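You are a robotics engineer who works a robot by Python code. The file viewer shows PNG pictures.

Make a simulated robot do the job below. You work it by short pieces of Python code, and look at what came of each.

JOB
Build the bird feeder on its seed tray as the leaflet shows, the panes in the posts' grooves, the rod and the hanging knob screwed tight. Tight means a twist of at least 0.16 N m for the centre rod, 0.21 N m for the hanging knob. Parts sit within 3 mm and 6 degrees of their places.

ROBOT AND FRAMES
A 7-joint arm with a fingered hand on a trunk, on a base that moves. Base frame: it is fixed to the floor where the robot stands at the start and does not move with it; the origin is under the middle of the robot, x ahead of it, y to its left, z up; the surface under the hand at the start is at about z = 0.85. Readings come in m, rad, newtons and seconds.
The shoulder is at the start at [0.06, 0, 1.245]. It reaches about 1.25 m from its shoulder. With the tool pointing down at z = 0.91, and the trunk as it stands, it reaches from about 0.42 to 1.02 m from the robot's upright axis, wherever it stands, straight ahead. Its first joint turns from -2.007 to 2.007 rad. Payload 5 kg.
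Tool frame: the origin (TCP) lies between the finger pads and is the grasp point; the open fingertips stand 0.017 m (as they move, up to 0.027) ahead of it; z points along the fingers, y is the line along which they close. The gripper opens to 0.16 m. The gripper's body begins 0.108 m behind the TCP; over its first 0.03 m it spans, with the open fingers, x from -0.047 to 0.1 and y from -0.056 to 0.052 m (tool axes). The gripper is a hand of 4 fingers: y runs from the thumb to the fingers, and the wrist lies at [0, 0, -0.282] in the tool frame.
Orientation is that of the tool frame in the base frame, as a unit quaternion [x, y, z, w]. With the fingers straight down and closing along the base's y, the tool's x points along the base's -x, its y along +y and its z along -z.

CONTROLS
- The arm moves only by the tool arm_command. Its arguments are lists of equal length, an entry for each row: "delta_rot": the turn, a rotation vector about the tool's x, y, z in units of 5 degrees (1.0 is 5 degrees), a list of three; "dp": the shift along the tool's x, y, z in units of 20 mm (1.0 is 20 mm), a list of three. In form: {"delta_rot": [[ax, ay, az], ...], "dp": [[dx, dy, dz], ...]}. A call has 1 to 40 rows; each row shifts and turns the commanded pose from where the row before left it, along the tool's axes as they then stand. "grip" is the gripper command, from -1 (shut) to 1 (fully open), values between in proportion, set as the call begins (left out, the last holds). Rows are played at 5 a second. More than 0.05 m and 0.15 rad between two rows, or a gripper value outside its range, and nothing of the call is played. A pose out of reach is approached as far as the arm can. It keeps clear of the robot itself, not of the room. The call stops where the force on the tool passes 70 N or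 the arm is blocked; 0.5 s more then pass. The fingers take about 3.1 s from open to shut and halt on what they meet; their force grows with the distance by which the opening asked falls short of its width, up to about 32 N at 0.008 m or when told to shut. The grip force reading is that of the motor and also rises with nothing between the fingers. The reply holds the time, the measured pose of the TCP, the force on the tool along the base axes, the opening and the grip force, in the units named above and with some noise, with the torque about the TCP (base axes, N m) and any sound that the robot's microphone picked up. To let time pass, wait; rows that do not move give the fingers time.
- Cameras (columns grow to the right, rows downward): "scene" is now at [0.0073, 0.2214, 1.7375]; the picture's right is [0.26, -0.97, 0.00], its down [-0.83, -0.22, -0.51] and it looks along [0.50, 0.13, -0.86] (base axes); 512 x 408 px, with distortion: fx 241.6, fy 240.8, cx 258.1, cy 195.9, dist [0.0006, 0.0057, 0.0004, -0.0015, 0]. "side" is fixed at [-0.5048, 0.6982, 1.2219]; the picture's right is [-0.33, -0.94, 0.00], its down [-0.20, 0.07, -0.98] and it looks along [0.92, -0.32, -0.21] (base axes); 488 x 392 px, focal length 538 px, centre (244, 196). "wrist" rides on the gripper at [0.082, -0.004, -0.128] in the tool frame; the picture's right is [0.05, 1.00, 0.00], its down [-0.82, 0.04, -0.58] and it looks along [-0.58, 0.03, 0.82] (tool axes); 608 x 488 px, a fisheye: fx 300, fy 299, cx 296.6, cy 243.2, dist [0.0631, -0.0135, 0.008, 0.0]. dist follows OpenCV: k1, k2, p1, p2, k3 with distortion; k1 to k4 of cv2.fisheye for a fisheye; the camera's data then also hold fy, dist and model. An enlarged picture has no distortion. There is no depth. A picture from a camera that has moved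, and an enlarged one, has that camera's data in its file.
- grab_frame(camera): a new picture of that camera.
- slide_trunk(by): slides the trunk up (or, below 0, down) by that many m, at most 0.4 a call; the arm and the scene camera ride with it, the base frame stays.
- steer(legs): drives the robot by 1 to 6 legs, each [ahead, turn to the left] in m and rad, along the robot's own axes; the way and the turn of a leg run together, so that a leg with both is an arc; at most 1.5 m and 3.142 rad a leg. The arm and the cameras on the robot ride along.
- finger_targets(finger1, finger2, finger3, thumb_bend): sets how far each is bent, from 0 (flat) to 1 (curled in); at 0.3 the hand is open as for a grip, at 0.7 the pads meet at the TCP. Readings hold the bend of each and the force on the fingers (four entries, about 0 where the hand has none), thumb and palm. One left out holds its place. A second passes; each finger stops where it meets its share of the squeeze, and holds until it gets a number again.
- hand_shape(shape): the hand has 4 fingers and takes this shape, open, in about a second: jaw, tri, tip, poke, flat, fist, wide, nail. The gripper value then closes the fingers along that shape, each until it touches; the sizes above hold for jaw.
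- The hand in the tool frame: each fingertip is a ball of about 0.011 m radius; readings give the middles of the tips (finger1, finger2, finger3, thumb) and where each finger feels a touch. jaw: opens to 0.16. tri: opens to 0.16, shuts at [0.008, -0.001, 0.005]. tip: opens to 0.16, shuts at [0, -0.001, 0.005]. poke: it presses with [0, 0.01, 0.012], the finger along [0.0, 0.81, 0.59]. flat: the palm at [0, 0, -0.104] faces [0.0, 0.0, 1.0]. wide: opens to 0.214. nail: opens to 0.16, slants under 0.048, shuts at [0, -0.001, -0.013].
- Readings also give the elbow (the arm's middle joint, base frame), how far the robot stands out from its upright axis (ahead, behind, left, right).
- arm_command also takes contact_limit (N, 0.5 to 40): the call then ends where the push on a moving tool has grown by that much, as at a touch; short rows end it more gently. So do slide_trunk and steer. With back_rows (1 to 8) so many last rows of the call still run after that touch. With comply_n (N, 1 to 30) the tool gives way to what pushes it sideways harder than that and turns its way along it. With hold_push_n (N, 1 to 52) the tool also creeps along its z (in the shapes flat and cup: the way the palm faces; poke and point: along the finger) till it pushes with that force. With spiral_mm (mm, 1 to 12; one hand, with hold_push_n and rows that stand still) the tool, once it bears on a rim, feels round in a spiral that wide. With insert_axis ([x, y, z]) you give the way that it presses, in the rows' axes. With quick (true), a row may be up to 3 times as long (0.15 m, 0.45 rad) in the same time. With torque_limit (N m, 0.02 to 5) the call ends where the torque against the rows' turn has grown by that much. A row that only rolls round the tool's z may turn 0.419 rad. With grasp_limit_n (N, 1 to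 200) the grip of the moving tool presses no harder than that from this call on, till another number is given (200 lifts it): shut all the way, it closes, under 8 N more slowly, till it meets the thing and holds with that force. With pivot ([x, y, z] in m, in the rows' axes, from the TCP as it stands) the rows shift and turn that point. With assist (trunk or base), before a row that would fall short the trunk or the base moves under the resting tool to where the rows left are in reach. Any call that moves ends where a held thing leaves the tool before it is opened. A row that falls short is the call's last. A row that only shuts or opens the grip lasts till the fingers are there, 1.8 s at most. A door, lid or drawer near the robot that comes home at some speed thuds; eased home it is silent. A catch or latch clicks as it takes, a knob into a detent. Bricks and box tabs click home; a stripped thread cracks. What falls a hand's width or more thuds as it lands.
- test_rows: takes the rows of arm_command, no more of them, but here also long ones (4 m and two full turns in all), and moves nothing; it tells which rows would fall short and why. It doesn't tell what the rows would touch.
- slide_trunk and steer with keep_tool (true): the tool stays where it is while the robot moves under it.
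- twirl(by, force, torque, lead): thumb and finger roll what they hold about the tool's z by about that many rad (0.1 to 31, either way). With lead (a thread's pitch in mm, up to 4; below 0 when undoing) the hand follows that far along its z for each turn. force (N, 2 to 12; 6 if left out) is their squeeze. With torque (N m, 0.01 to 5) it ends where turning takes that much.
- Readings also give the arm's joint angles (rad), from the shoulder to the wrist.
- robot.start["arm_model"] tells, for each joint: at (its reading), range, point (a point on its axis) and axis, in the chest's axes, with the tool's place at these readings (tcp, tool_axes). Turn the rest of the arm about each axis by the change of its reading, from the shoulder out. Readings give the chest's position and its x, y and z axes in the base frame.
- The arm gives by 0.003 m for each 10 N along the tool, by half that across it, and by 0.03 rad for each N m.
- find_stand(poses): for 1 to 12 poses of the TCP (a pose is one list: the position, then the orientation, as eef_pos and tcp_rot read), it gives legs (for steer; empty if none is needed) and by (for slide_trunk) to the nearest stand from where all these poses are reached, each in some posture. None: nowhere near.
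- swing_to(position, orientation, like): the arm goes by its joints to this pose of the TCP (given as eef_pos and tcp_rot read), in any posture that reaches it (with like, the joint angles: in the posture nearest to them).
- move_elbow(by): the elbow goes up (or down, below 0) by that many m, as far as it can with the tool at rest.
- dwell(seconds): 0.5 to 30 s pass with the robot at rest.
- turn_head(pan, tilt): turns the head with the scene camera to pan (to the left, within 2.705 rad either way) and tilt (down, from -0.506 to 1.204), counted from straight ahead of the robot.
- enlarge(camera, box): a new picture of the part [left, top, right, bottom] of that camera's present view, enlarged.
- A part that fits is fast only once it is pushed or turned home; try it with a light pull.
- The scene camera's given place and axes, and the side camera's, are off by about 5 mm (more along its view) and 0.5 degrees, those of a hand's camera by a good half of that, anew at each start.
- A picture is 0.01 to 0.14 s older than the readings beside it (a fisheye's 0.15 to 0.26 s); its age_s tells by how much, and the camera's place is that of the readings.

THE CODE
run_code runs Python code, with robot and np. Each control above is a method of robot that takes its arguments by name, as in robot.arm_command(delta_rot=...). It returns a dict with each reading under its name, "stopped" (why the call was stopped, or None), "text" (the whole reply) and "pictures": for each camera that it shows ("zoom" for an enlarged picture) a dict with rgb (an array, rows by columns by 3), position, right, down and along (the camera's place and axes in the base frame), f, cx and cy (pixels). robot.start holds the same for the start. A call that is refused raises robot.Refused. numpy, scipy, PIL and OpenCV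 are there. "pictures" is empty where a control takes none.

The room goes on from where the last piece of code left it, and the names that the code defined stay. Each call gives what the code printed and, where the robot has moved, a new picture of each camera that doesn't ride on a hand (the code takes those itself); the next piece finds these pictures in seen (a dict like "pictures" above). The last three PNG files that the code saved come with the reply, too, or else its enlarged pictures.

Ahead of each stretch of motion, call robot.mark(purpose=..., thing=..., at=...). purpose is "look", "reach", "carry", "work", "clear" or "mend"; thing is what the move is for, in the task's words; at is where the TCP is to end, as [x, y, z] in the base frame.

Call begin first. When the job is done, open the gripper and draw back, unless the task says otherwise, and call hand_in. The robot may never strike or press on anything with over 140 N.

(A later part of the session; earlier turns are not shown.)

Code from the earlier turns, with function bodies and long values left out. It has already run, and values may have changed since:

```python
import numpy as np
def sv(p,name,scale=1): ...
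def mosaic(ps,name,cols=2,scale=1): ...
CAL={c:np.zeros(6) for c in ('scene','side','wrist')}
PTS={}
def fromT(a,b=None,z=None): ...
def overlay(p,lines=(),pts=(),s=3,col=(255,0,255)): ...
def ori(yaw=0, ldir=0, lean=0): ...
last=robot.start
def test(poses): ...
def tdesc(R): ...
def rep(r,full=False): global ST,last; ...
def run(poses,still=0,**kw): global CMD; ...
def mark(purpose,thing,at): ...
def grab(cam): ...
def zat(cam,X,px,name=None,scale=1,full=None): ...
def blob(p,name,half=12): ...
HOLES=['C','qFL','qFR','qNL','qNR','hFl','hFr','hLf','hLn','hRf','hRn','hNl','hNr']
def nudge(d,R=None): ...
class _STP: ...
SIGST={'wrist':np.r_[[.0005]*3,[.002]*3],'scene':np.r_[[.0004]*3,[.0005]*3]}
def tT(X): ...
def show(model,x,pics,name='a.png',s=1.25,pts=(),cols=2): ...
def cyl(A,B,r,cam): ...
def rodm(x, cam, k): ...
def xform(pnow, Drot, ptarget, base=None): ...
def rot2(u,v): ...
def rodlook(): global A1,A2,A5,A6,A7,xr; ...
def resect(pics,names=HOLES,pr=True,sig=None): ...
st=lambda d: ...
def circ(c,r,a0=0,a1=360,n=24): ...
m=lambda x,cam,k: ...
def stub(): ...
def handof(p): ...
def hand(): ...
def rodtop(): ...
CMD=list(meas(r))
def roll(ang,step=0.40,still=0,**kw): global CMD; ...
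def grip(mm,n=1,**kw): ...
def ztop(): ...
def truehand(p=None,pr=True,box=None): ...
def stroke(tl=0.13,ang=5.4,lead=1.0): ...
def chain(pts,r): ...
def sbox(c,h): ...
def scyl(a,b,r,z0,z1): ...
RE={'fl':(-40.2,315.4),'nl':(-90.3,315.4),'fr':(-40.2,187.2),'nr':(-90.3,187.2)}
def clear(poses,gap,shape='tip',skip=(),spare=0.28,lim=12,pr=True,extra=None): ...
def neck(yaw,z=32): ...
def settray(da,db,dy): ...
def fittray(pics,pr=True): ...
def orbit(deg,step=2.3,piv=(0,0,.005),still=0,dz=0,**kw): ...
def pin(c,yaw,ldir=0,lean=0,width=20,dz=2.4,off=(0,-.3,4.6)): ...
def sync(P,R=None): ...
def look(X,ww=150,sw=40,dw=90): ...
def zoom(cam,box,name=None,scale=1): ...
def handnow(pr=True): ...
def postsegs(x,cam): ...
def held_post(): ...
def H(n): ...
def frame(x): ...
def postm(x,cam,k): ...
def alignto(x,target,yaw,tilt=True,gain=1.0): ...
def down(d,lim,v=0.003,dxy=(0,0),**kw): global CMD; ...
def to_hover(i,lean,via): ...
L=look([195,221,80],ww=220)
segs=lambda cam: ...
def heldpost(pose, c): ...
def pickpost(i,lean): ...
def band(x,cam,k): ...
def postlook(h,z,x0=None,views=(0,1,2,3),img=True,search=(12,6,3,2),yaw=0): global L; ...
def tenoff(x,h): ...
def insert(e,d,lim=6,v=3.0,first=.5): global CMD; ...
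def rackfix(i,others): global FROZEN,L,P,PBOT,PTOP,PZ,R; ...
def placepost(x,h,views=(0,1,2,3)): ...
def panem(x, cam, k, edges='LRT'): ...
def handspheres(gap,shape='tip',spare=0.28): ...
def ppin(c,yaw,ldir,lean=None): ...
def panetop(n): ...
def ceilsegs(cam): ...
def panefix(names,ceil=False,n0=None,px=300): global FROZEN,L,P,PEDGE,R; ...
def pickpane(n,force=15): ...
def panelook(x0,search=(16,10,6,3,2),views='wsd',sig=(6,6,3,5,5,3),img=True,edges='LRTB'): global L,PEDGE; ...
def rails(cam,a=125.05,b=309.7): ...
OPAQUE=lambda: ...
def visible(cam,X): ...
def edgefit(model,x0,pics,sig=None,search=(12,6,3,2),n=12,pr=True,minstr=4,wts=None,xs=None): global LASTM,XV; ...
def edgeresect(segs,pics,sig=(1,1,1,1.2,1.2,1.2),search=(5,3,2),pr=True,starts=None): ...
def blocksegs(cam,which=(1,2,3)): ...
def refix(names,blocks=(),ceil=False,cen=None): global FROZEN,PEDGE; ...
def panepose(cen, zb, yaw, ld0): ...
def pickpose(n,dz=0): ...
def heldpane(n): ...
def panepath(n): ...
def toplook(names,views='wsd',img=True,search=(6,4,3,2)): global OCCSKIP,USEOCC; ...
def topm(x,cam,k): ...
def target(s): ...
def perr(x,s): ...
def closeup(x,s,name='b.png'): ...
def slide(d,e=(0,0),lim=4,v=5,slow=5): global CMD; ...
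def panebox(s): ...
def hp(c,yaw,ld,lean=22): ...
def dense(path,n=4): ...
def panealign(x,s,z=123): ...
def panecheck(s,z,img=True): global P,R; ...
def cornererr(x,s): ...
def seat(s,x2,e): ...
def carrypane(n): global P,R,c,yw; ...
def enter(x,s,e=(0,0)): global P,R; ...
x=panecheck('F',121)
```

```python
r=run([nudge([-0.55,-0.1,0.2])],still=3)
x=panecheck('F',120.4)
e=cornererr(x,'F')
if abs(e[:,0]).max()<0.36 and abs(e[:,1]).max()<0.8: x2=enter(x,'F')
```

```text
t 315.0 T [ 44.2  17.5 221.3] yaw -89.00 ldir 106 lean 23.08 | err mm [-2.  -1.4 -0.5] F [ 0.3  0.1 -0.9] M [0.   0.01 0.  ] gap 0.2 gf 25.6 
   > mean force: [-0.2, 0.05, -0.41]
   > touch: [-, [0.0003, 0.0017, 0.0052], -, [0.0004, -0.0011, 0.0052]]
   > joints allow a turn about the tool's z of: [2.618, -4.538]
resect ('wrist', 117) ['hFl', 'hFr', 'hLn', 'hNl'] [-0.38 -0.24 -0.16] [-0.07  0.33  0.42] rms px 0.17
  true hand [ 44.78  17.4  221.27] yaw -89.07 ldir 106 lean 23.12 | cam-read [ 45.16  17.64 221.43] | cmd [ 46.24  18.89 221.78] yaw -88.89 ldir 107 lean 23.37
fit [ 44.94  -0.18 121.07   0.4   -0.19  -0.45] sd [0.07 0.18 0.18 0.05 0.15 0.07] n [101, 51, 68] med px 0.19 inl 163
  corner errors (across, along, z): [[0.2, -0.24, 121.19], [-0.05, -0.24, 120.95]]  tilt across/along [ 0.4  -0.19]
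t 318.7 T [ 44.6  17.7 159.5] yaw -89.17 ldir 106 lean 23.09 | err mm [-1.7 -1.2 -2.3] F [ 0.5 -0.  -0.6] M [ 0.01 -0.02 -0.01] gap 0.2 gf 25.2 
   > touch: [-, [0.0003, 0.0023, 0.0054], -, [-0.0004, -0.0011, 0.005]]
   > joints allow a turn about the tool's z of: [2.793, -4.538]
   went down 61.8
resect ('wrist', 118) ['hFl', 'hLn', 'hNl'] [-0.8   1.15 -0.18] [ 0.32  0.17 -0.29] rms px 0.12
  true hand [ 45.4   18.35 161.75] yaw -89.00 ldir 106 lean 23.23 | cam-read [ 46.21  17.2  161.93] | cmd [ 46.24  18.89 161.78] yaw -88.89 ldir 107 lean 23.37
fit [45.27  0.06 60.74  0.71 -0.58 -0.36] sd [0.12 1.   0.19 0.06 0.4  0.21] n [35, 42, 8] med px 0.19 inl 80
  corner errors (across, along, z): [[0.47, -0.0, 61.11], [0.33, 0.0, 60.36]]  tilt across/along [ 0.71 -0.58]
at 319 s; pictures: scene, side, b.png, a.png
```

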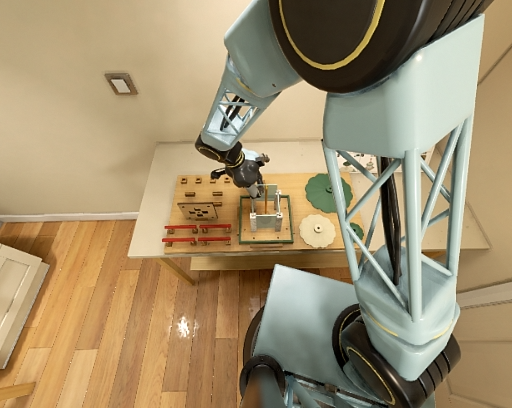

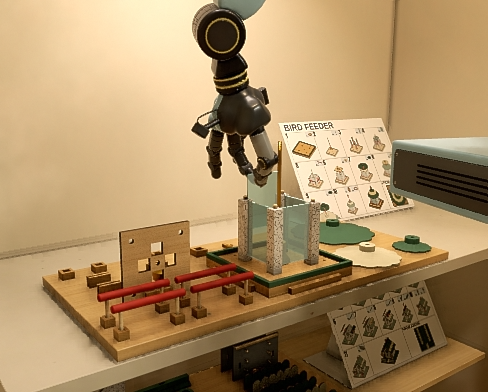

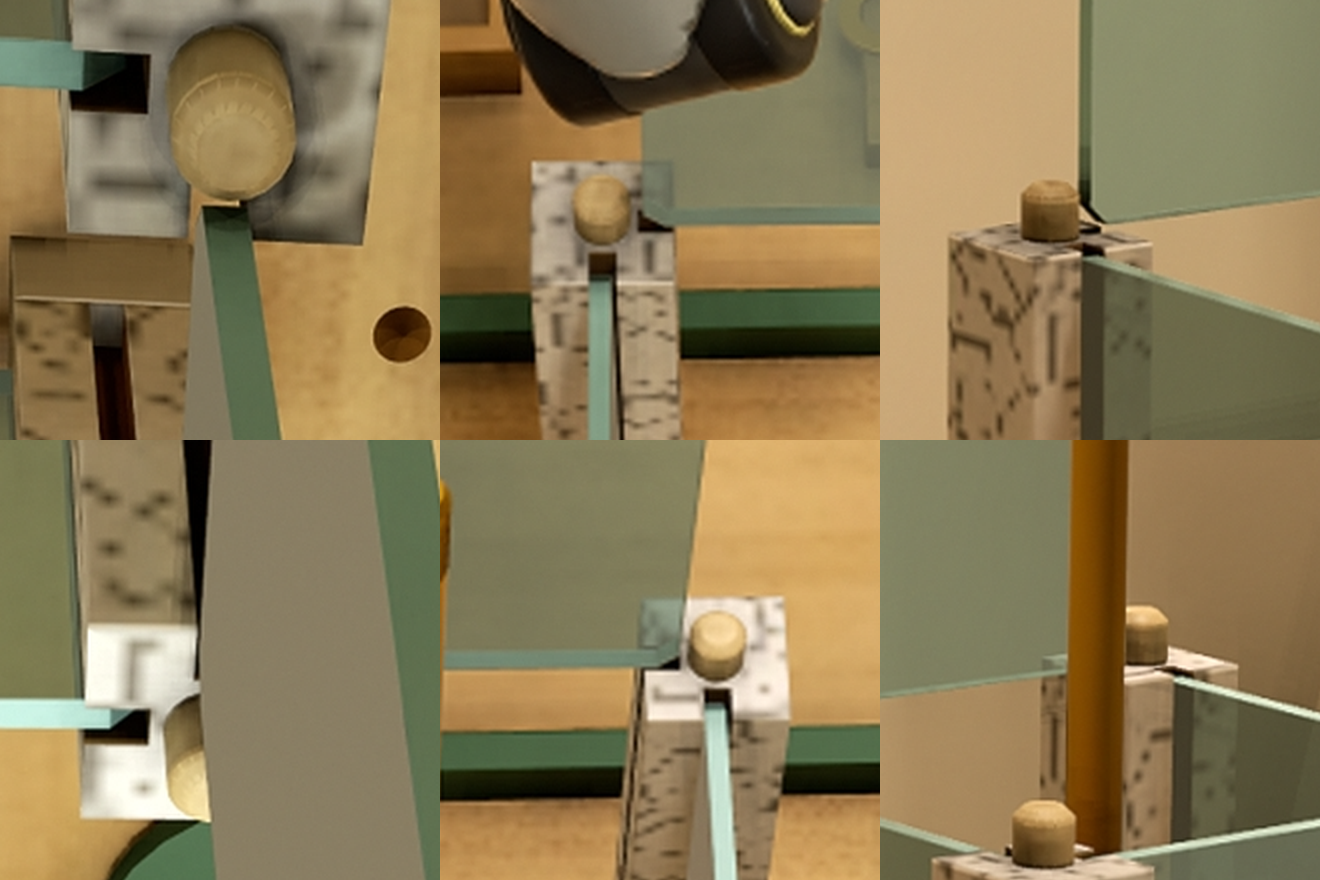

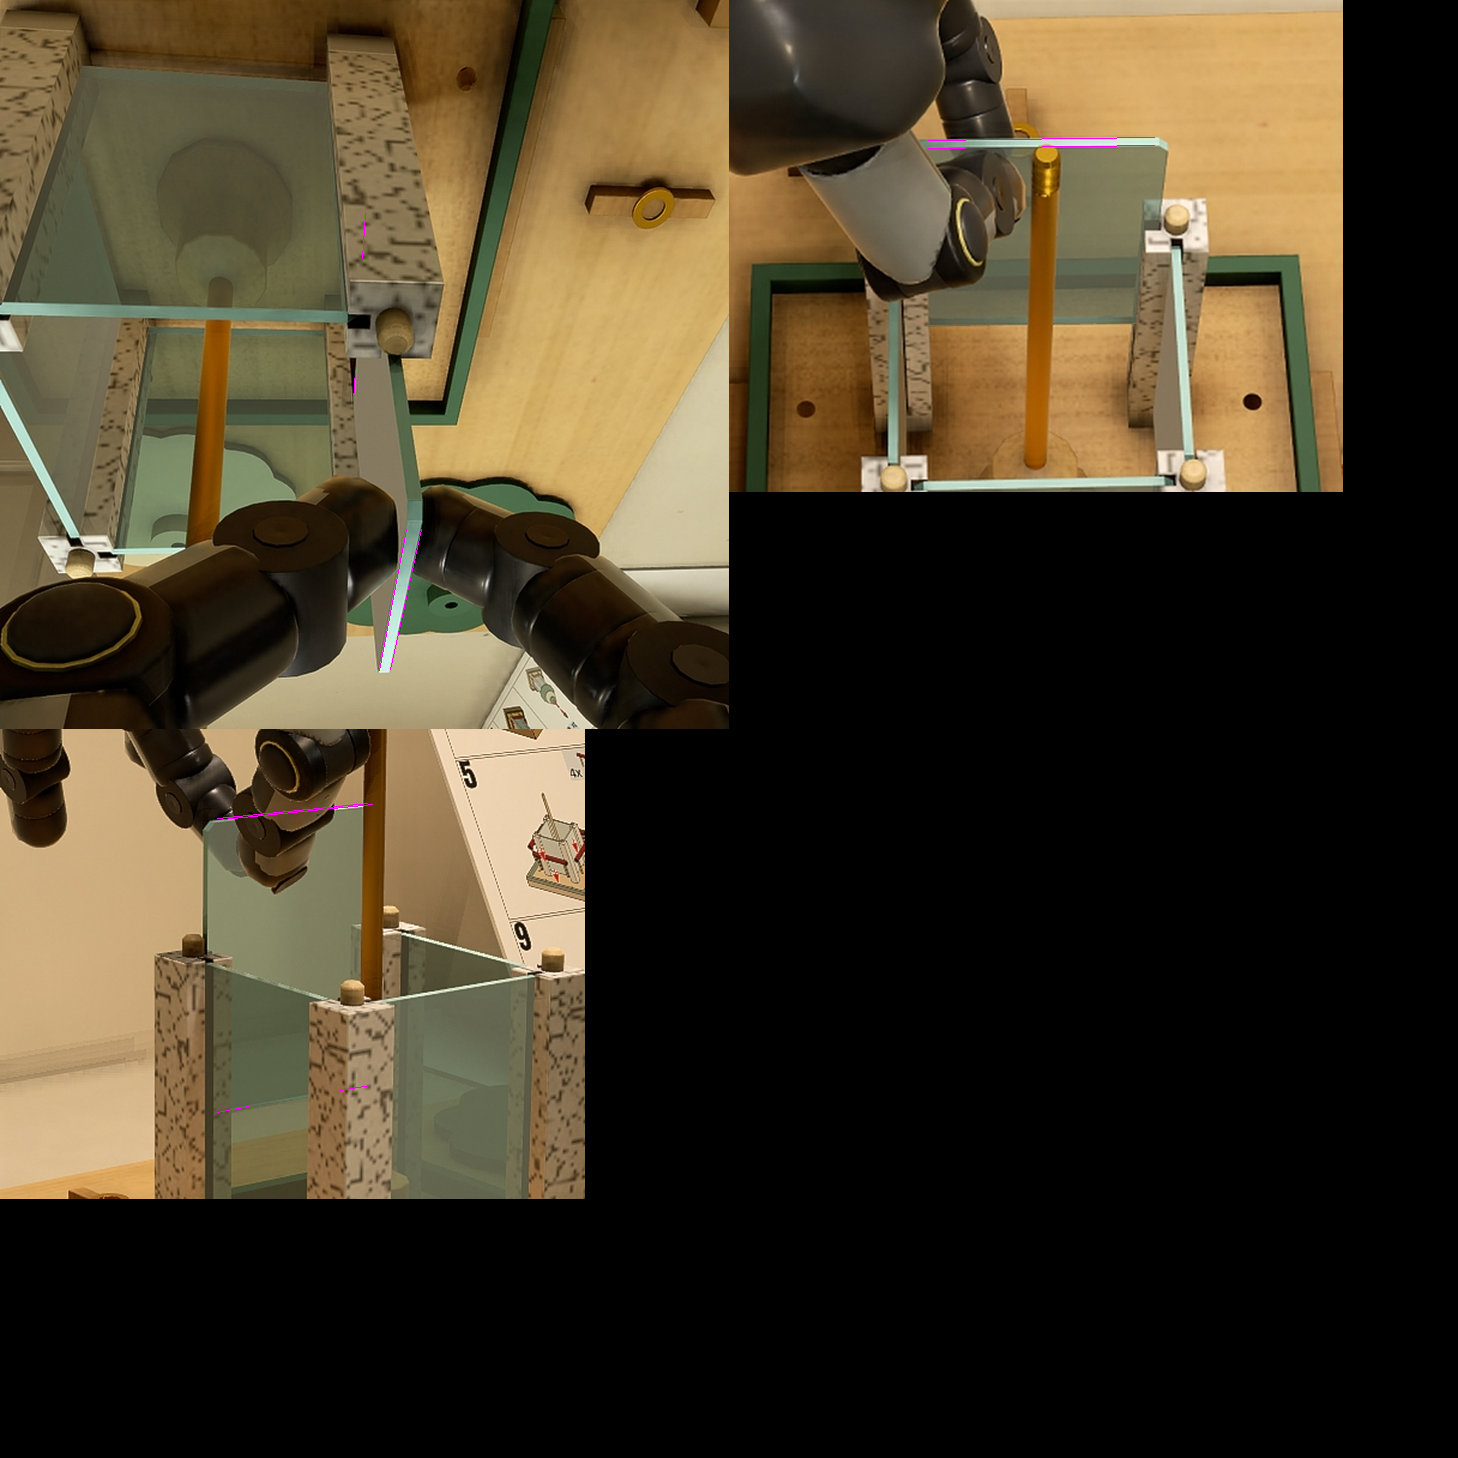

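```python
x=seat('F',x2,(1.8,0.0)); panebox('F')
p=zat('side',fromT(0,0,70),170); sv(p,'b.png',2)
```

```text
t 322.0 T [ 42.6  16.9 112.6] yaw -89.17 ldir 106 lean 23.09 | err mm [0. 0. 0.] F [-0.  -0.1  1.4] M [-0.01 -0.03 -0.01] gap 0.2 gf 25.1 STOP: stopped in row 13: the force on the tool changed by as much as was asked; the commanded pose now lies on the row's line, as far along as the tool got
   > touch: [-, [0.0, 0.0021, 0.0048], -, [0.0007, -0.0012, 0.0037]]
   > joints allow a turn about the tool's z of: [2.967, -4.712]
   > stopped in row 13: the force on the tool changed by as much as was asked; the commanded pose now lies on the row's line, as far along as the tool got
   went down 46.9
fit [44.95  0.06 11.76  0.41 -0.08 -0.29] sd [0.22 0.5  0.24 0.09 0.37 0.32] n [28, 9] med px 0.04 inl 37
  corner errors (across, along, z): [[0.1, -0.0, 11.81], [0.06, -0.0, 11.71]]  tilt across/along [ 0.41 -0.08]
at 322 s; pictures: scene, side, a.png, b.png
```

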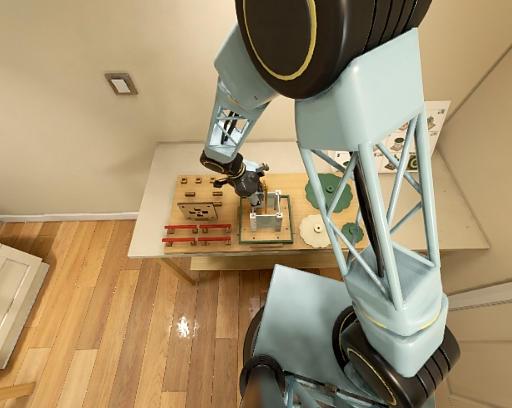

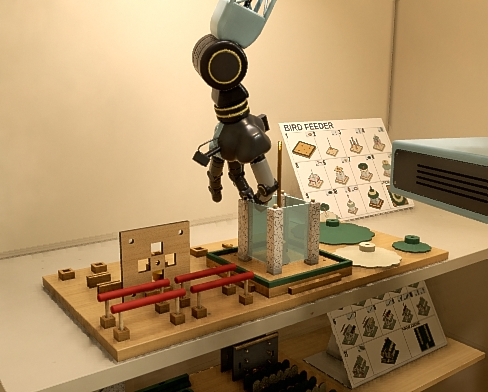

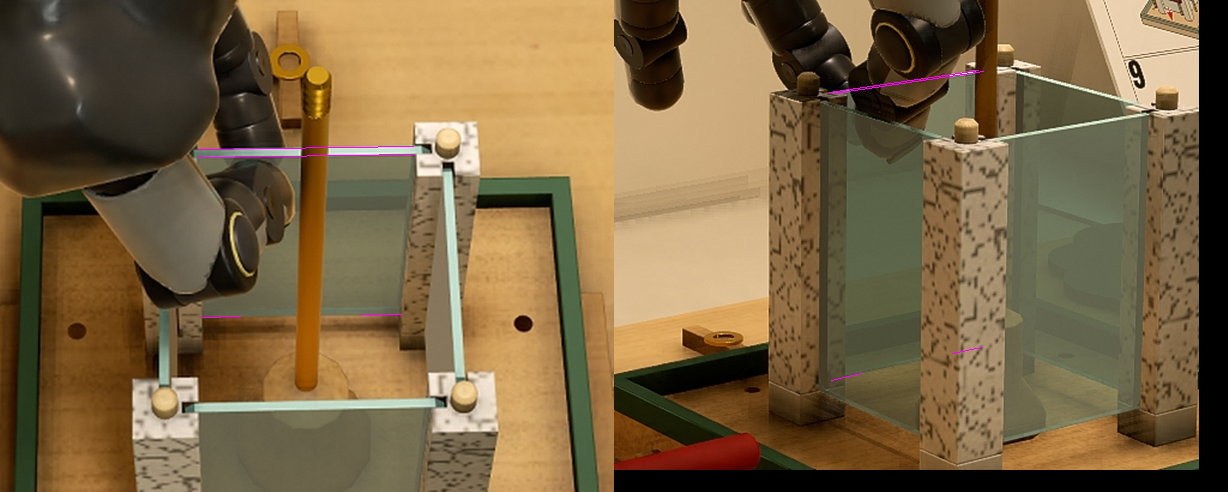

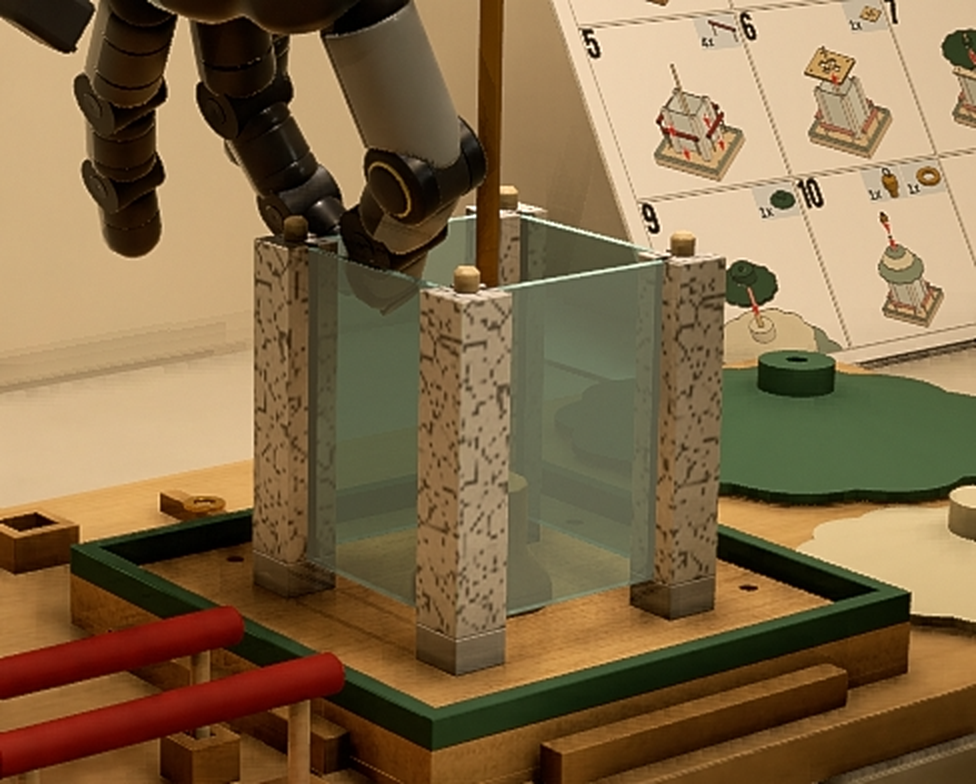

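```python
print(RE)
p1=zat('side',fromT(-65,250,10),190); p2=zat('scene',fromT(-65,250,10),90)
mosaic([p1,p2],'a.png',cols=1,scale=2)
```

```text
{'fl': (-40.2, 315.4), 'nl': (-90.3, 315.4), 'fr': (-40.2, 187.2), 'nr': (-90.3, 187.2)}
at 322 s; pictures: a.png
```

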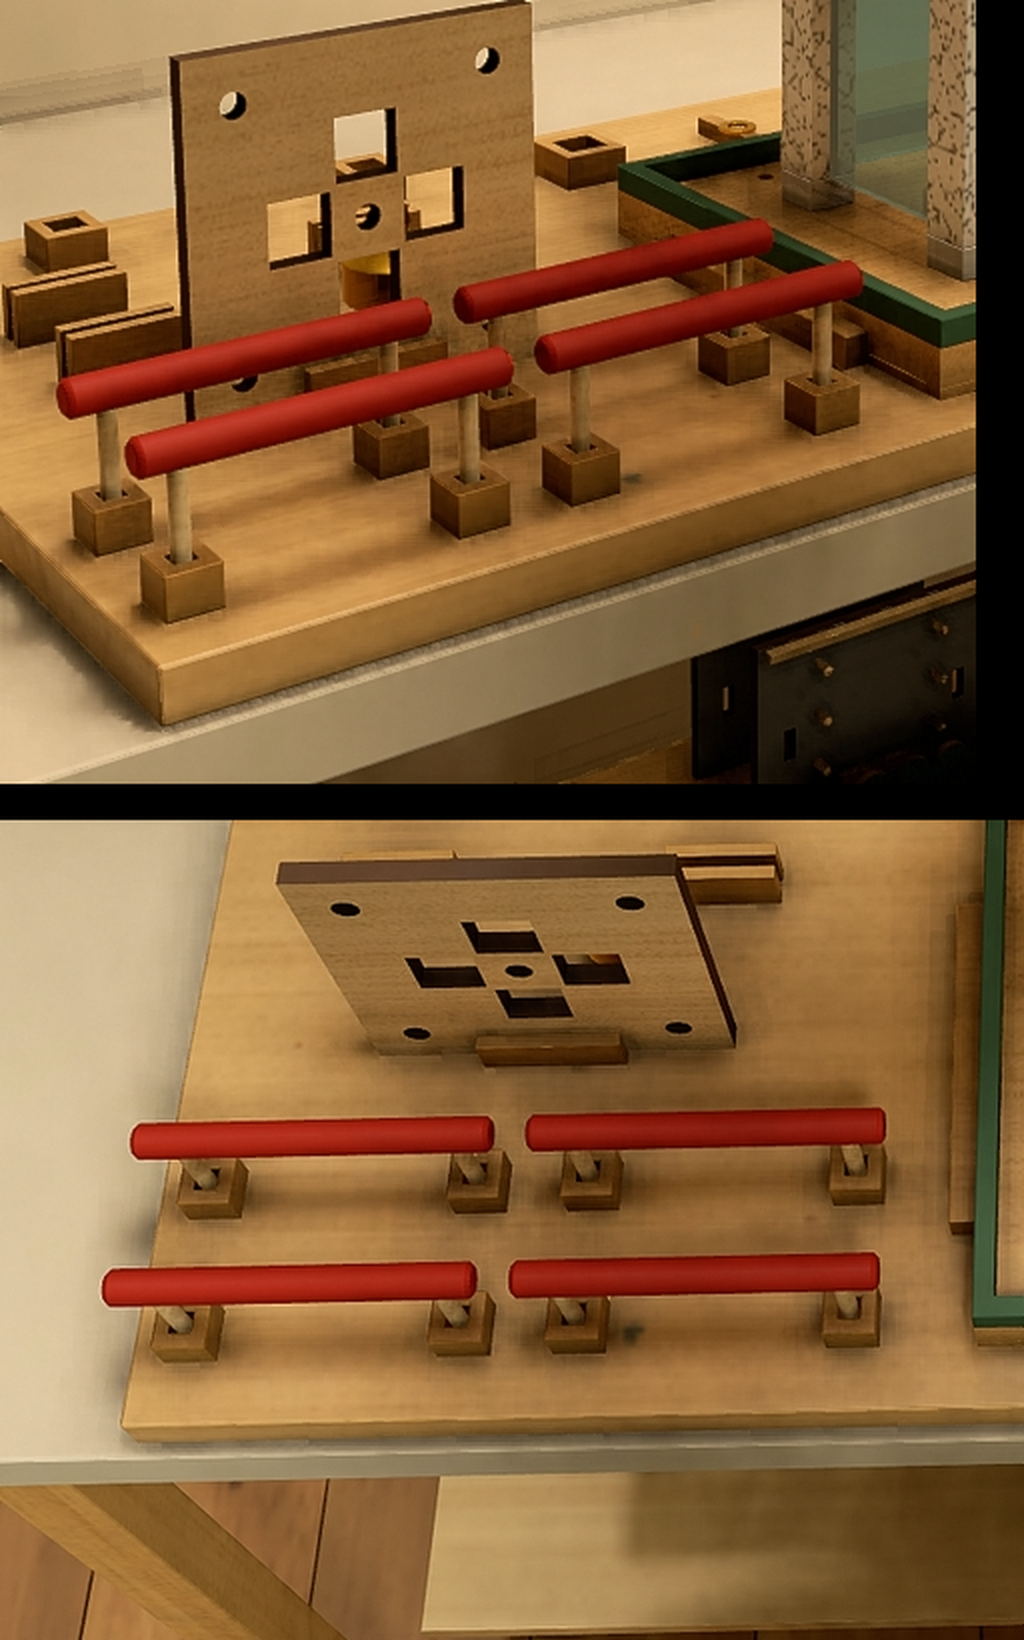

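```python
EH,EL,EP=46.5,58.0,45.0; EPIN=(4,36); EEND=True
def perchm(x,cam,k):
    c,M=frame(x[:6]); f=lambda *v:c+M@np.array(v,float); S=[]
    eh,el,ep=x[6:9] if len(x)>6 else (EH,EL,EP)
    for y0,y1 in ((-55,-20),(-20,20),(20,55)): S+=cyl(f(0,y0,eh),f(0,y1,eh),6,cam)
    for s in (1,-1): S+=cyl(f(0,s*ep,EPIN[0]),f(0,s*ep,EPIN[1]),3,cam)
    return S
EPIN=(20,36); RP={}
for n,(a,b) in RE.items():
    Lp=[zat('side',fromT(a,b,15),120),zat('scene',fromT(a,b,20),50)]
    RP[n]=edgefit(perchm,[a,b,-18.3,0,0,0],Lp,sig=(1,1,.5,1,.3,.5),search=(5,3,2))
show(perchm,RP[n],Lp,s=1.4)
def crosspose(c,yaw,th):
    # bar centre c; fingers toward (yaw+90), hand leaning toward the fingers
    return pin(c,yaw,yaw+90,th,width=10,dz=2.0,off=(0,-.5,4.8))
def endpose(c,yaw,ldir,th): return pin(c,yaw,ldir,th,width=114,dz=2.0,off=(0,-.5,4.8))
for th in (30,33,36,39):
    g=crosspose([0,-80,33],-180,th); print(th,tdesc(g[1])); clear([g],9,'jaw'); clear([g],18,'jaw')
for th in (6,10,14):
    g=endpose([-80,0,33],0,180,th); print('end',th); clear([g],114); clear([g],126)
```

```text
fit [-40.23 314.86 -18.73   0.72   0.    -0.  ] sd [0.25 0.08 0.07 0.34 0.1  0.09] n [106, 109] med px 0.18 inl 213
fit [-89.91 314.83 -18.61   0.1   -0.02   0.04] sd [0.24 0.08 0.07 0.32 0.1  0.08] n [120, 109] med px 0.20 inl 207
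fit [-39.76 186.81 -18.61  -0.22  -0.02   0.06] sd [0.35 0.09 0.08 0.46 0.11 0.1 ] n [97, 116] med px 0.21 inl 204
fit [-89.98 186.94 -18.66   0.32   0.02   0.01] sd [0.22 0.07 0.07 0.31 0.11 0.08] n [118, 113] med px 0.17 inl 225
30 yaw -180.00 ldir -90 lean 26.19
clear: [('th', 'paneR', -6.0, 0), ('f2', 'rimR', 4.3, 0), ('f1', 'rimR', 4.3, 0), ('f3', 'rimR', 4.3, 0)]
clear: [('th', 'paneR', -6.9, 0), ('f2', 'rimR', 2.3, 0), ('f1', 'rimR', 2.3, 0), ('f3', 'rimR', 2.3, 0)]
33 yaw -180.00 ldir -90 lean 29.19
clear: [('th', 'paneR', -2.0, 0), ('f2', 'rimR', 3.6, 0), ('f1', 'rimR', 3.6, 0), ('f3', 'rimR', 3.6, 0)]
clear: [('th', 'paneR', -2.9, 0), ('f2', 'rimR', 1.4, 0), ('f1', 'rimR', 1.4, 0), ('f3', 'rimR', 1.4, 0), ('f2', 'tray', 11.4, 0), ('f1', 'tray', 11.4, 0), ('f3', 'tray', 11.4, 0)]
36 yaw -180.00 ldir -90 lean 32.19
clear: [('th', 'paneR', 2.0, 0), ('f2', 'rimR', 2.9, 0), ('f1', 'rimR', 2.9, 0), ('f3', 'rimR', 2.9, 0)]
clear: [('f2', 'rimR', 0.5, 0), ('f1', 'rimR', 0.5, 0), ('f3', 'rimR', 0.5, 0), ('th', 'paneR', 1.2, 0), ('f2', 'tray', 10.5, 0), ('f1', 'tray', 10.5, 0), ('f3', 'tray', 10.5, 0)]
39 yaw -180.00 ldir -90 lean 35.19
clear: [('f2', 'rimR', 2.2, 0), ('f1', 'rimR', 2.2, 0), ('f3', 'rimR', 2.2, 0), ('th', 'paneR', 6.1, 0)]
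clear: [('f2', 'rimR', -0.4, 0), ('f1', 'rimR', -0.4, 0), ('f3', 'rimR', -0.4, 0), ('th', 'paneR', 3.4, 0), ('f2', 'tray', 9.6, 0), ('f1', 'tray', 9.6, 0), ('f3', 'tray', 9.6, 0)]
end 6
clear: [('f3', 'postNL', -8.9, 0), ('f3', 'paneN', 6.5, 0), ('f3', 'paneL', 8.6, 0)]
clear: [('f3', 'postNL', -8.9, 0), ('f3', 'paneN', 6.5, 0), ('f3', 'paneL', 8.6, 0)]
end 10
clear: [('f3', 'postNL', -2.6, 0), ('f1', 'rimN', 11.3, 0), ('f1', 'rimL', 11.3, 0), ('f1', 'rackperchnr', 11.4, 0), ('f3', 'paneN', 11.7, 0)]
clear: [('f3', 'postNL', -2.6, 0), ('f1', 'rimN', 11.3, 0), ('f1', 'rimL', 11.3, 0), ('f1', 'rackperchnr', 11.4, 0), ('f3', 'paneN', 11.7, 0)]
end 14
clear: [('f3', 'postNL', 2.7, 0), ('f1', 'rimN', 9.3, 0), ('f1', 'rimL', 9.3, 0), ('f1', 'rackperchnr', 10.8, 0)]
clear: [('f3', 'postNL', 2.7, 0), ('f1', 'rimN', 9.3, 0), ('f1', 'rimL', 9.3, 0), ('f1', 'rackperchnr', 10.8, 0)]
at 322 s; pictures: a.png
```

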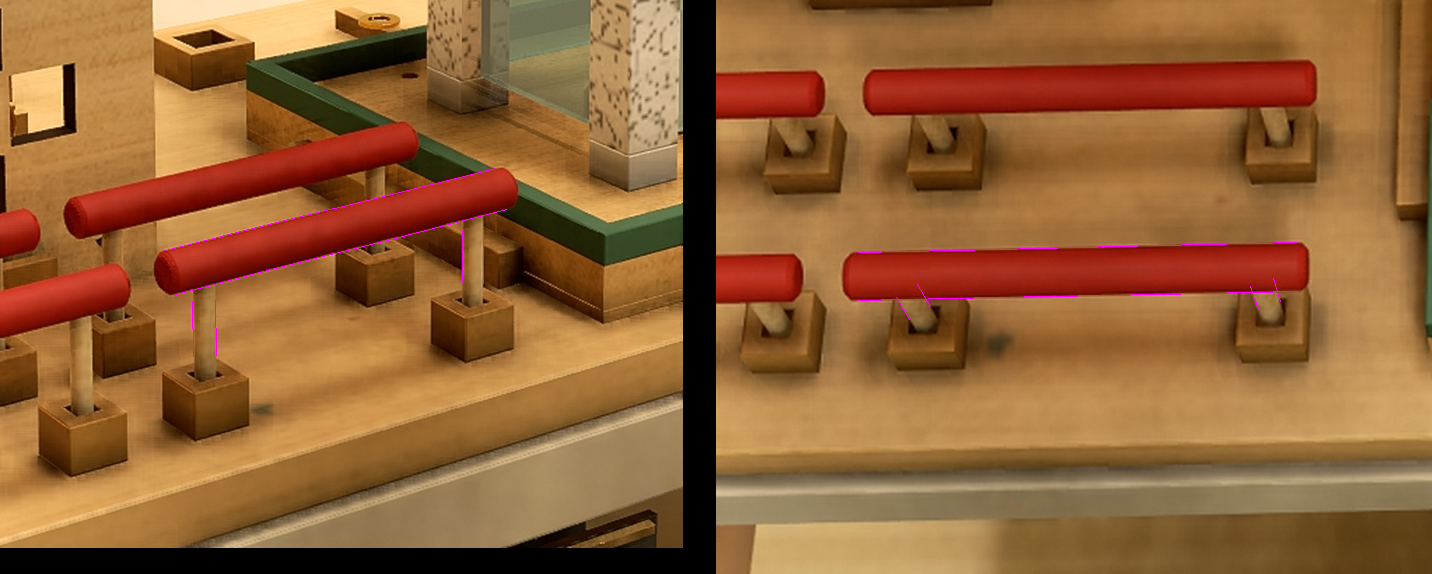

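```python
EH=46.2
RE={'fl':(-40,314.9),'nl':(-90,314.9),'fr':(-40,186.9),'nr':(-90,186.9)}
TH=39
def t1(wp): 
    t=test(wp); return t.split('fingertips')[0].strip()
up=nudge([0,60,90])
a1=hp([-20,250,200],-180,120,15)
print('nl',t1([up,a1,crosspose([-90,315,90],-270,TH),crosspose([-90,315,28],-270,TH)]))
print('fl',t1([up,a1,crosspose([-40,315,90],-270,TH),crosspose([-40,315,28],-270,TH)]))
print('nr',t1([up,a1,crosspose([-90,187,90],-270,TH),crosspose([-90,187,28],-270,TH)]))
print('R',t1([up,hp([100,0,300],-130,-40,20),crosspose([0,-90,150],-180,TH),crosspose([0,-80,33],-180,TH)]))
print('F',t1([up,crosspose([90,0,150],-90,TH),crosspose([80,0,33],-90,TH)]))
print('N cross',t1([up,a1,crosspose([-90,0,150],-270,TH),crosspose([-80,0,33],-270,TH)]))
for th in (12,16):
  for y in (0,-180):
    print('N end',th,y,t1([up,endpose([-90,187,150],y,180,th),endpose([-90,187,28],y,180,th),endpose([-90,100,100],y,180,th),endpose([-80,0,55],y,180,th),endpose([-80,0,33],y,180,th)]))
print('L end',t1([up,endpose([0,90,150],-90,90,16),endpose([0,80,33],-90,90,16)]))
```

```text
nl would fall short: row 3, 4 (row 3: the arm would meet the robot's body; short by 0.111 m and 1.326 rad; another posture of the arm reaches the last pose; with assist the robot looks for a place from which the rows are in reach)
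fl would fall short: row 3, 4 (row 3: the arm would meet the robot's body; short by 0.084 m and 1.117 rad; another posture of the arm reaches the last pose; with assist the robot looks for a place from which the rows are in reach)
nr would fall short: row 3, 4 (row 3: the arm would meet the robot's body; short by 0.113 m and 1.344 rad; another posture of the arm reaches the last pose; with assist the robot looks for a place from which the rows are in reach)
R every row is in reach
F every row is in reach
N cross would fall short: row 3, 4 (row 3: the arm would meet the robot's body; short by 0.205 m and 1.344 rad; the last pose is in reach with the trunk moved by 0.2 m; with assist the robot looks for a place from which the rows are in reach)
N end 12 0 would fall short: row 5, 6 (row 5: joint 4 at its end (1 is at the shoulder); short by 0.034 m and 0.0 rad; the last pose is in reach with the trunk moved by 0.1 m; with assist the robot looks for a place from which the rows are in reach)
N end 12 -180 would fall short: row 5, 6 (row 5: joint 4 at its end (1 is at the shoulder); short by 0.023 m and 0.0 rad; the last pose is in reach with the trunk moved by 0.05 m; with assist the robot looks for a place from which the rows are in reach)
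N end 16 0 would fall short: row 5, 6 (row 5: joint 4 at its end (1 is at the shoulder); short by 0.06 m and 0.0 rad; the last pose is in reach with the trunk moved by 0.1 m; with assist the robot looks for a place from which the rows are in reach)
N end 16 -180 would fall short: row 3, 4, 5, 6 (row 3: the arm would meet the robot's body; short by 0.108 m and 0.0 rad; the last pose is in reach with the trunk moved by 0.1 m; with assist the robot looks for a place from which the rows are in reach)
L end every row is in reach
at 322 s; pictures: scene, side
```

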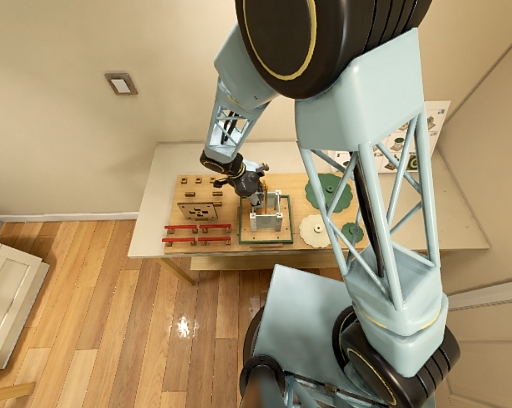

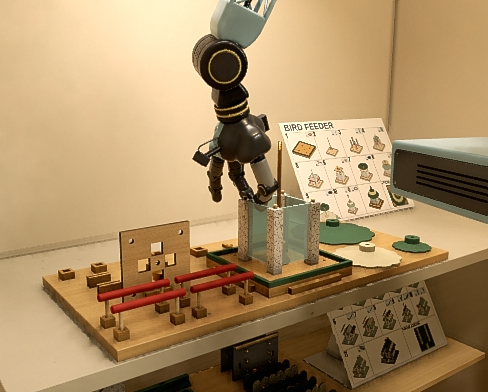

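```python
def th_(wp,h):
    w=[(CMD[0]-[0,0,h],CMD[1])]+[(p-[0,0,h],R) for p,R in wp]
    return t1(w)[:230]
for h in (0,.1,.15,.2,.25):
    print('--- h',h)
    for nm,a in (('nl',-90),('fl',-40)):
        print(nm,'via -180',th_([up,hp([0,250,200],-130,120,10),hp([-40,300,170],-200,170,15),crosspose([a,315,110],-260,30),crosspose([a,315,28],-270,TH)],h))
        print(nm,'via 0',th_([up,hp([0,250,200],-30,120,10),hp([-40,300,170],30,170,15),crosspose([a,315,110],80,30),crosspose([a,315,28],90,TH)],h))
    print('N end',th_([up,endpose([-90,187,150],0,180,16),endpose([-90,187,28],0,180,16),endpose([-90,100,100],0,180,16),endpose([-80,0,55],0,180,16),endpose([-80,0,33],0,180,16)],h))
```

```text
--- h 0
nl via -180 would fall short: row 5, 6 (row 5: the arm would meet the robot's body; short by 0.08 m and 1.1 rad; another posture of the arm reaches the last pose; with assist the robot looks for a place from which the rows are in reach)
nl via 0 every row is in reach
fl via -180 would fall short: row 5, 6 (row 5: the arm would meet the robot's body; short by 0.054 m and 0.96 rad; another posture of the arm reaches the last pose; with assist the robot looks for a place from which the rows are in reach)
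fl via 0 every row is in reach
N end would fall short: row 6, 7 (row 6: joint 4 at its end (1 is at the shoulder); short by 0.06 m and 0.0 rad; the last pose is in reach with the trunk moved by 0.1 m; with assist the robot looks for a place from which the rows are in
--- h 0.1
nl via -180 would fall short: row 5, 6 (row 5: the arm would meet the robot's body; short by 0.062 m and 0.855 rad; another posture of the arm reaches the last pose; with assist the robot looks for a place from which the rows are in reach)
nl via 0 every row is in reach
fl via -180 would fall short: row 5, 6 (row 5: the arm would meet the robot's body; short by 0.044 m and 0.785 rad; another posture of the arm reaches the last pose; with assist the robot looks for a place from which the rows are in reach)
fl via 0 every row is in reach
N end would fall short: row 6 (row 6: joint 4 at its end (1 is at the shoulder); short by 0.022 m and 0.0 rad; another posture of the arm reaches the last pose; with assist the robot looks for a place from which the rows are in reach)
--- h 0.15
nl via -180 would fall short: row 5, 6 (row 5: the arm would meet the robot's body; short by 0.058 m and 0.803 rad; another posture of the arm reaches the last pose; with assist the robot looks for a place from which the rows are in reach)
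nl via 0 every row is in reach
fl via -180 would fall short: row 5, 6 (row 5: the arm would meet the robot's body; short by 0.036 m and 0.646 rad; another posture of the arm reaches the last pose; with assist the robot looks for a place from which the rows are in reach)
fl via 0 every row is in reach
N end every row is in reach
--- h 0.2
nl via -180 would fall short: row 5, 6 (row 5: the arm would meet the robot's body; short by 0.049 m and 0.681 rad; another posture of the arm reaches the last pose; with assist the robot looks for a place from which the rows are in reach)
nl via 0 every row is in reach
fl via -180 every row is in reach
fl via 0 every row is in reach
N end every row is in reach
--- h 0.25
nl via -180 every row is in reach
nl via 0 every row is in reach
fl via -180 every row is in reach
fl via 0 every row is in reach
N end every row is in reach
at 322 s; pictures: scene, side
```

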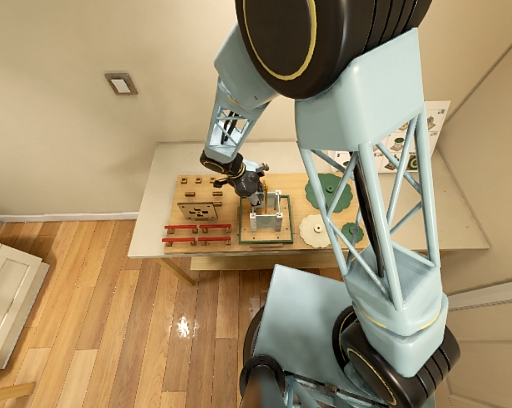

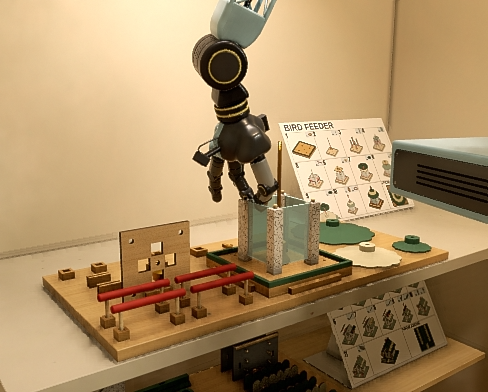

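```python
pre=[up,hp([0,250,200],-30,120,10),hp([-40,300,170],30,170,15),crosspose([-90,315,110],80,30),crosspose([-90,315,28],90,TH)]
def V(c,yaw=0): return (fromT(*c),ori(yaw))
for h in (.15,.2,.25):
    print('--- h',h)
    sN=[crosspose([-90,315,85],90,TH),crosspose([-95,150,90],90,TH),crosspose([-85,0,75],90,TH),crosspose([-80,0,33],90,TH)]
    print('N cross',th_(pre+sN,h))
    sF=[crosspose([-40,315,28],90,TH),crosspose([-45,315,170],90,TH),crosspose([60,230,180],0,TH),crosspose([110,100,130],-75,TH),crosspose([80,0,33],-90,TH)]
    print('F cross',th_(pre+sF,h))
    sR=[endpose([-90,187,28],0,180,16),endpose([-90,187,100],0,180,16),endpose([-140,20,110],30,210,16),endpose([-60,-110,110],80,260,16),endpose([0,-80,33],90,270,16)]
    print('R end +90',th_(pre+sR,h))
    sR=[endpose([-90,187,28],0,0,16),endpose([-90,187,150],0,0,16),endpose([60,140,180],-20,-20,16),endpose([140,0,150],-50,-50,16),endpose([60,-110,110],-85,-85,16),endpose([0,-80,33],-90,-90,16)]
    print('R end -90',th_(pre+sR,h))
    sC=[endpose([15,250,100],0,180,55),endpose([15,250,44],0,180,55),endpose([15,250,200],0,180,30),endpose([0,0,260],0,0,35),endpose([0,0,124],0,0,35)]
    print('ceiling',th_(pre+sC,h))
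    print('roofs',th_([up,V([123,-270,10]),V([0,0,290]),V([0,0,156]),V([-49,-197,6]),V([-60,-331,2]),V([0,0,215]),V([165,0,-9]),V([46,223,10]),V([0,0,245])],h))
print(last['text'])
```

```text
--- h 0.15
N cross would fall short: row 9, 10 (row 9: joint 4 at its end (1 is at the shoulder); short by 0.048 m and 0.0 rad; the last pose is in reach with the trunk moved by 0.05 m; with assist the robot looks for a place from which the rows are
F cross every row is in reach
R end +90 would fall short: row 9, 10, 11 (row 9: joint 4 at its end (1 is at the shoulder); short by 0.061 m and 0.175 rad; another posture of the arm reaches the last pose; with assist the robot looks for a place from which the rows are i
R end -90 every row is in reach
ceiling every row is in reach
roofs every row is in reach
--- h 0.2
N cross every row is in reach
F cross every row is in reach
R end +90 would fall short: row 9, 10 (row 9: joint 4 at its end (1 is at the shoulder); short by 0.038 m and 0.105 rad; another posture of the arm reaches the last pose; with assist the robot looks for a place from which the rows are in re
R end -90 every row is in reach
ceiling every row is in reach
roofs every row is in reach
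--- h 0.25
N cross every row is in reach
F cross every row is in reach
R end +90 would fall short: row 10 (row 10: joint 4 at its end (1 is at the shoulder); short by 0.154 m and 0.873 rad; another posture of the arm reaches the last pose; with assist the robot looks for a place from which the rows are in reac
R end -90 every row is in reach
ceiling every row is in reach
roofs every row is in reach
t: 322.0
eef_pos: [0.44, 0.3438, 0.9992]
tcp_rot: [0.58, 0.789, -0.071, 0.187]
force: [0.0, -0.1, 1.4]
moment: [0.0, -0.03, -0.01]
finger_gap: 0.0002
gripper_force: 25.1
shape: tip
bend: [0.27, 0.71, 0.23, 0.71]
finger forces: [0.0, 22.9, 0.0, 0.1, 22.7, 0.1]
fingertips: [[0.0303, 0.095, 0.0042], [-0.0004, 0.0088, 0.0061], [-0.0302, 0.0994, 0.0025], [0.0003, -0.0104, 0.0031]]
touch: [-, [0.0, 0.0021, 0.0048], -, [0.0007, -0.0012, 0.0037]]
joint angles: [-0.902, 0.546, 0.044, 2.131, -0.63, 0.721, 1.169]
elbow: [0.2393, 0.2353, 1.6507]
joints allow a turn about the tool's z of: [2.967, -4.712]
trunk travel left (down, up): [-0.601, 0.389]
robot x, y, heading: [0.0017, -0.0008, -0.001]
stands out: [0.559, 0.31, 0.492, 0.35]
chest position: [0.0002, -0.0012, 1.2454]
chest axes: [[1.0, 0.0, -0.0001], [0.0, 1.0, -0.0002], [0.0001, 0.0002, 1.0]]
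head pan, tilt: [0.26, 1.031]
stopped in row 13: the force on the tool changed by as much as was asked; the commanded pose now lies on the row's line, as far along as the tool got
at 322 s; pictures: scene, side
```

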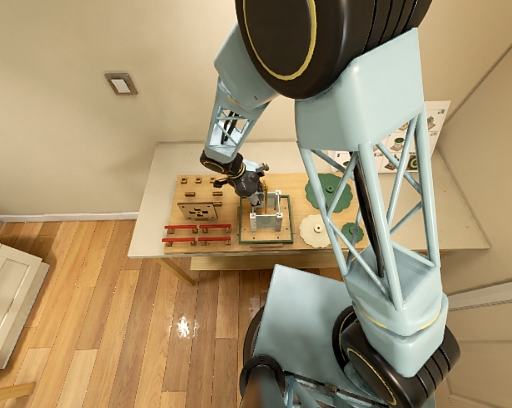

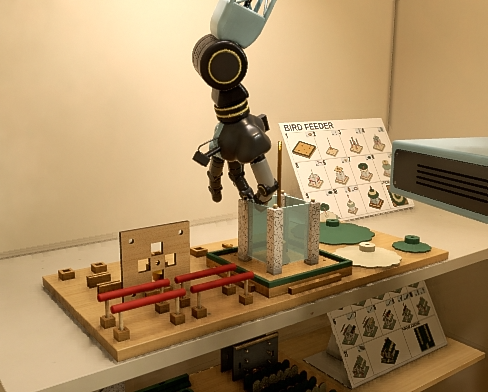

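```python
clear([nudge([0,0,z]) for z in range(0,260,8)],14)
mark('clear','pane',CMD[0]+[0,0,.26]); r=grip(14)
z0=last['chest_position'][2] if 'chest_position' in last else None
print([k for k in last.keys()])
r=robot.slide_trunk(by=0.26); CMD[0]=CMD[0]+[0,0,.26]; rep(r,True)
```

```text
clear: [('th', 'paneF', 5.3, 0), ('f2', 'paneF', 5.6, 1), ('th', 'paneL', 6.1, 0), ('th', 'postFL', 7.9, 2), ('f2', 'postFL', 8.1, 0), ('th', 'rod', 8.5, 13)]
t 323.5 T [ 42.5  17.  112.3] yaw -89.10 ldir 106 lean 23.18 | err mm [-2.1 -1.9 -0.5] F [-0.4  0.1 -1.3] M [ 0.01 -0.04 -0.01] gap 15.9 gf 0.0 
   > mean force: [-0.11, 0.04, 0.74]
   > joints allow a turn about the tool's z of: [2.967, -4.712]
['stopped', 'text', 't', 'eef_pos', 'tcp_rot', 'force', 'mean force', 'moment', 'finger_gap', 'gripper_force', 'shape', 'bend', 'finger forces', 'fingertips', 'joint angles', 'elbow', "joints allow a turn about the tool's z of", 'trunk travel left (down, up)', 'robot x, y, heading', 'stands out', 'chest position', 'chest axes', 'head pan, tilt', 'pictures']
t 327.3 T [ 43.3  17.5 371.5] yaw -89.10 ldir 106 lean 23.18 | err mm [-1.3 -1.3 -1.3] F [-0.2 -0.2 -0.6] M [-0.02 -0.   -0.01] gap 15.9 gf 0.1 
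t: 327.3
eef_pos: [0.4405, 0.3446, 1.2581]
tcp_rot: [0.58, 0.79, -0.071, 0.188]
force: [-0.1, -0.2, -0.6]
moment: [-0.02, -0.01, -0.01]
finger_gap: 0.0159
gripper_force: 0.1
shape: tip
bend: [0.02, 0.66, 0.02, 0.66]
finger forces: [0.0, 0.0, 0.0, 0.0, 0.0, 0.1]
fingertips: [[0.0301, 0.1244, -0.0149], [-0.0004, 0.0182, 0.0058], [-0.0296, 0.1216, -0.0126], [-0.0001, -0.0198, 0.0037]]
joint angles: [-0.908, 0.546, 0.037, 2.131, -0.625, 0.716, 1.164]
elbow: [0.2374, 0.2348, 1.9091]
trunk travel left (down, up): [-0.861, 0.129]
robot x, y, heading: [0.0017, -0.0008, -0.001]
stands out: [0.578, 0.31, 0.492, 0.35]
chest position: [0.0003, 0.0005, 1.5048]
chest axes: [[1.0, 0.0, 0.0001], [0.0, 1.0, -0.0002], [-0.0001, 0.0002, 1.0]]
head pan, tilt: [0.26, 1.031]
at 327 s; pictures: scene, side
```

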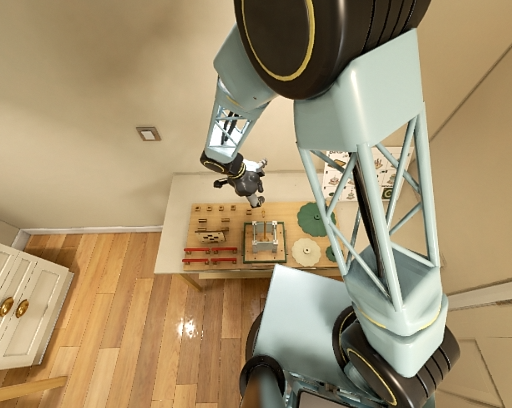

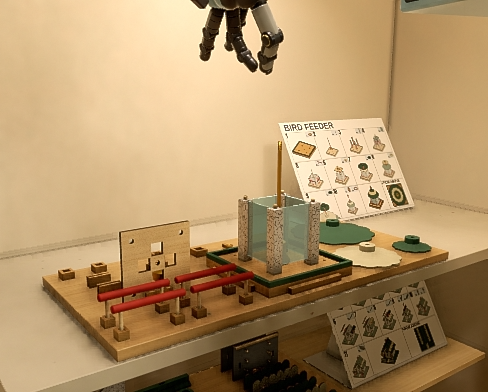

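```python
print(SIGST, CAL)
for i in range(3):
    f=grab('scene'); print(f['position'],f['along'])
p=zat('scene',fromT(0,0,0),70)
for n in HOLES:
    b=blob(p,n)
    if b is not None: print(n,b[1].round(2),b[2])
pw=zat('wrist',fromT(0,0,0),200)
for n in HOLES:
    b=blob(pw,n)
    if b is not None: print('w',n,b[1].round(2),b[2])
mosaic([overlay(q,pts=[PTS[n] for n in HOLES],s=1.4) for q in (p,pw)],'a.png')
```

```text
{'wrist': array([0.0005, 0.0005, 0.0005, 0.0008, 0.0008, 0.0008]), 'scene': array([0.0004, 0.0004, 0.0004, 0.0005, 0.0005, 0.0005])} {'scene': array([-0.0051, -0.0028,  0.003 , -0.0031, -0.0137, -0.0031]), 'side': array([-0.0082, -0.0007, -0.0044,  0.0035,  0.0015, -0.0043]), 'wrist': array([-0.0012, -0.001 , -0.0018,  0.0009, -0.0006,  0.0005])}
[0.0072 0.2215 1.9984] [ 0.4969  0.1317 -0.8578]
[0.0072 0.2215 1.9984] [ 0.4969  0.1317 -0.8578]
[0.0072 0.2215 1.9984] [ 0.4969  0.1317 -0.8578]
qNR [-4.16  3.86  0.  ] (np.float64(4.8), np.float64(2.4))
hLf [-0.51  0.05  0.  ] (np.float64(6.4), np.float64(6.5))
hLn [-0.62  0.03  0.  ] (np.float64(6.3), np.float64(6.3))
hRf [-0.54 -0.09  0.  ] (np.float64(6.8), np.float64(6.7))
hRn [-0.59 -0.12  0.  ] (np.float64(7.0), np.float64(6.7))
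hNl [-0.62 -0.02  0.  ] (np.float64(6.8), np.float64(6.8))
hNr [-0.61 -0.09  0.  ] (np.float64(6.7), np.float64(6.6))
w hFl [ 0.89 -0.56  0.  ] (np.float64(6.5), np.float64(6.7))
w hFr [ 1.21 -0.85  0.  ] (np.float64(6.7), np.float64(6.7))
w hNl [ 0.47 -1.05  0.  ] (np.float64(6.4), np.float64(6.6))
w hNr [ 0.82 -1.17  0.  ] (np.float64(6.8), np.float64(6.8))
at 327 s; pictures: a.png
```

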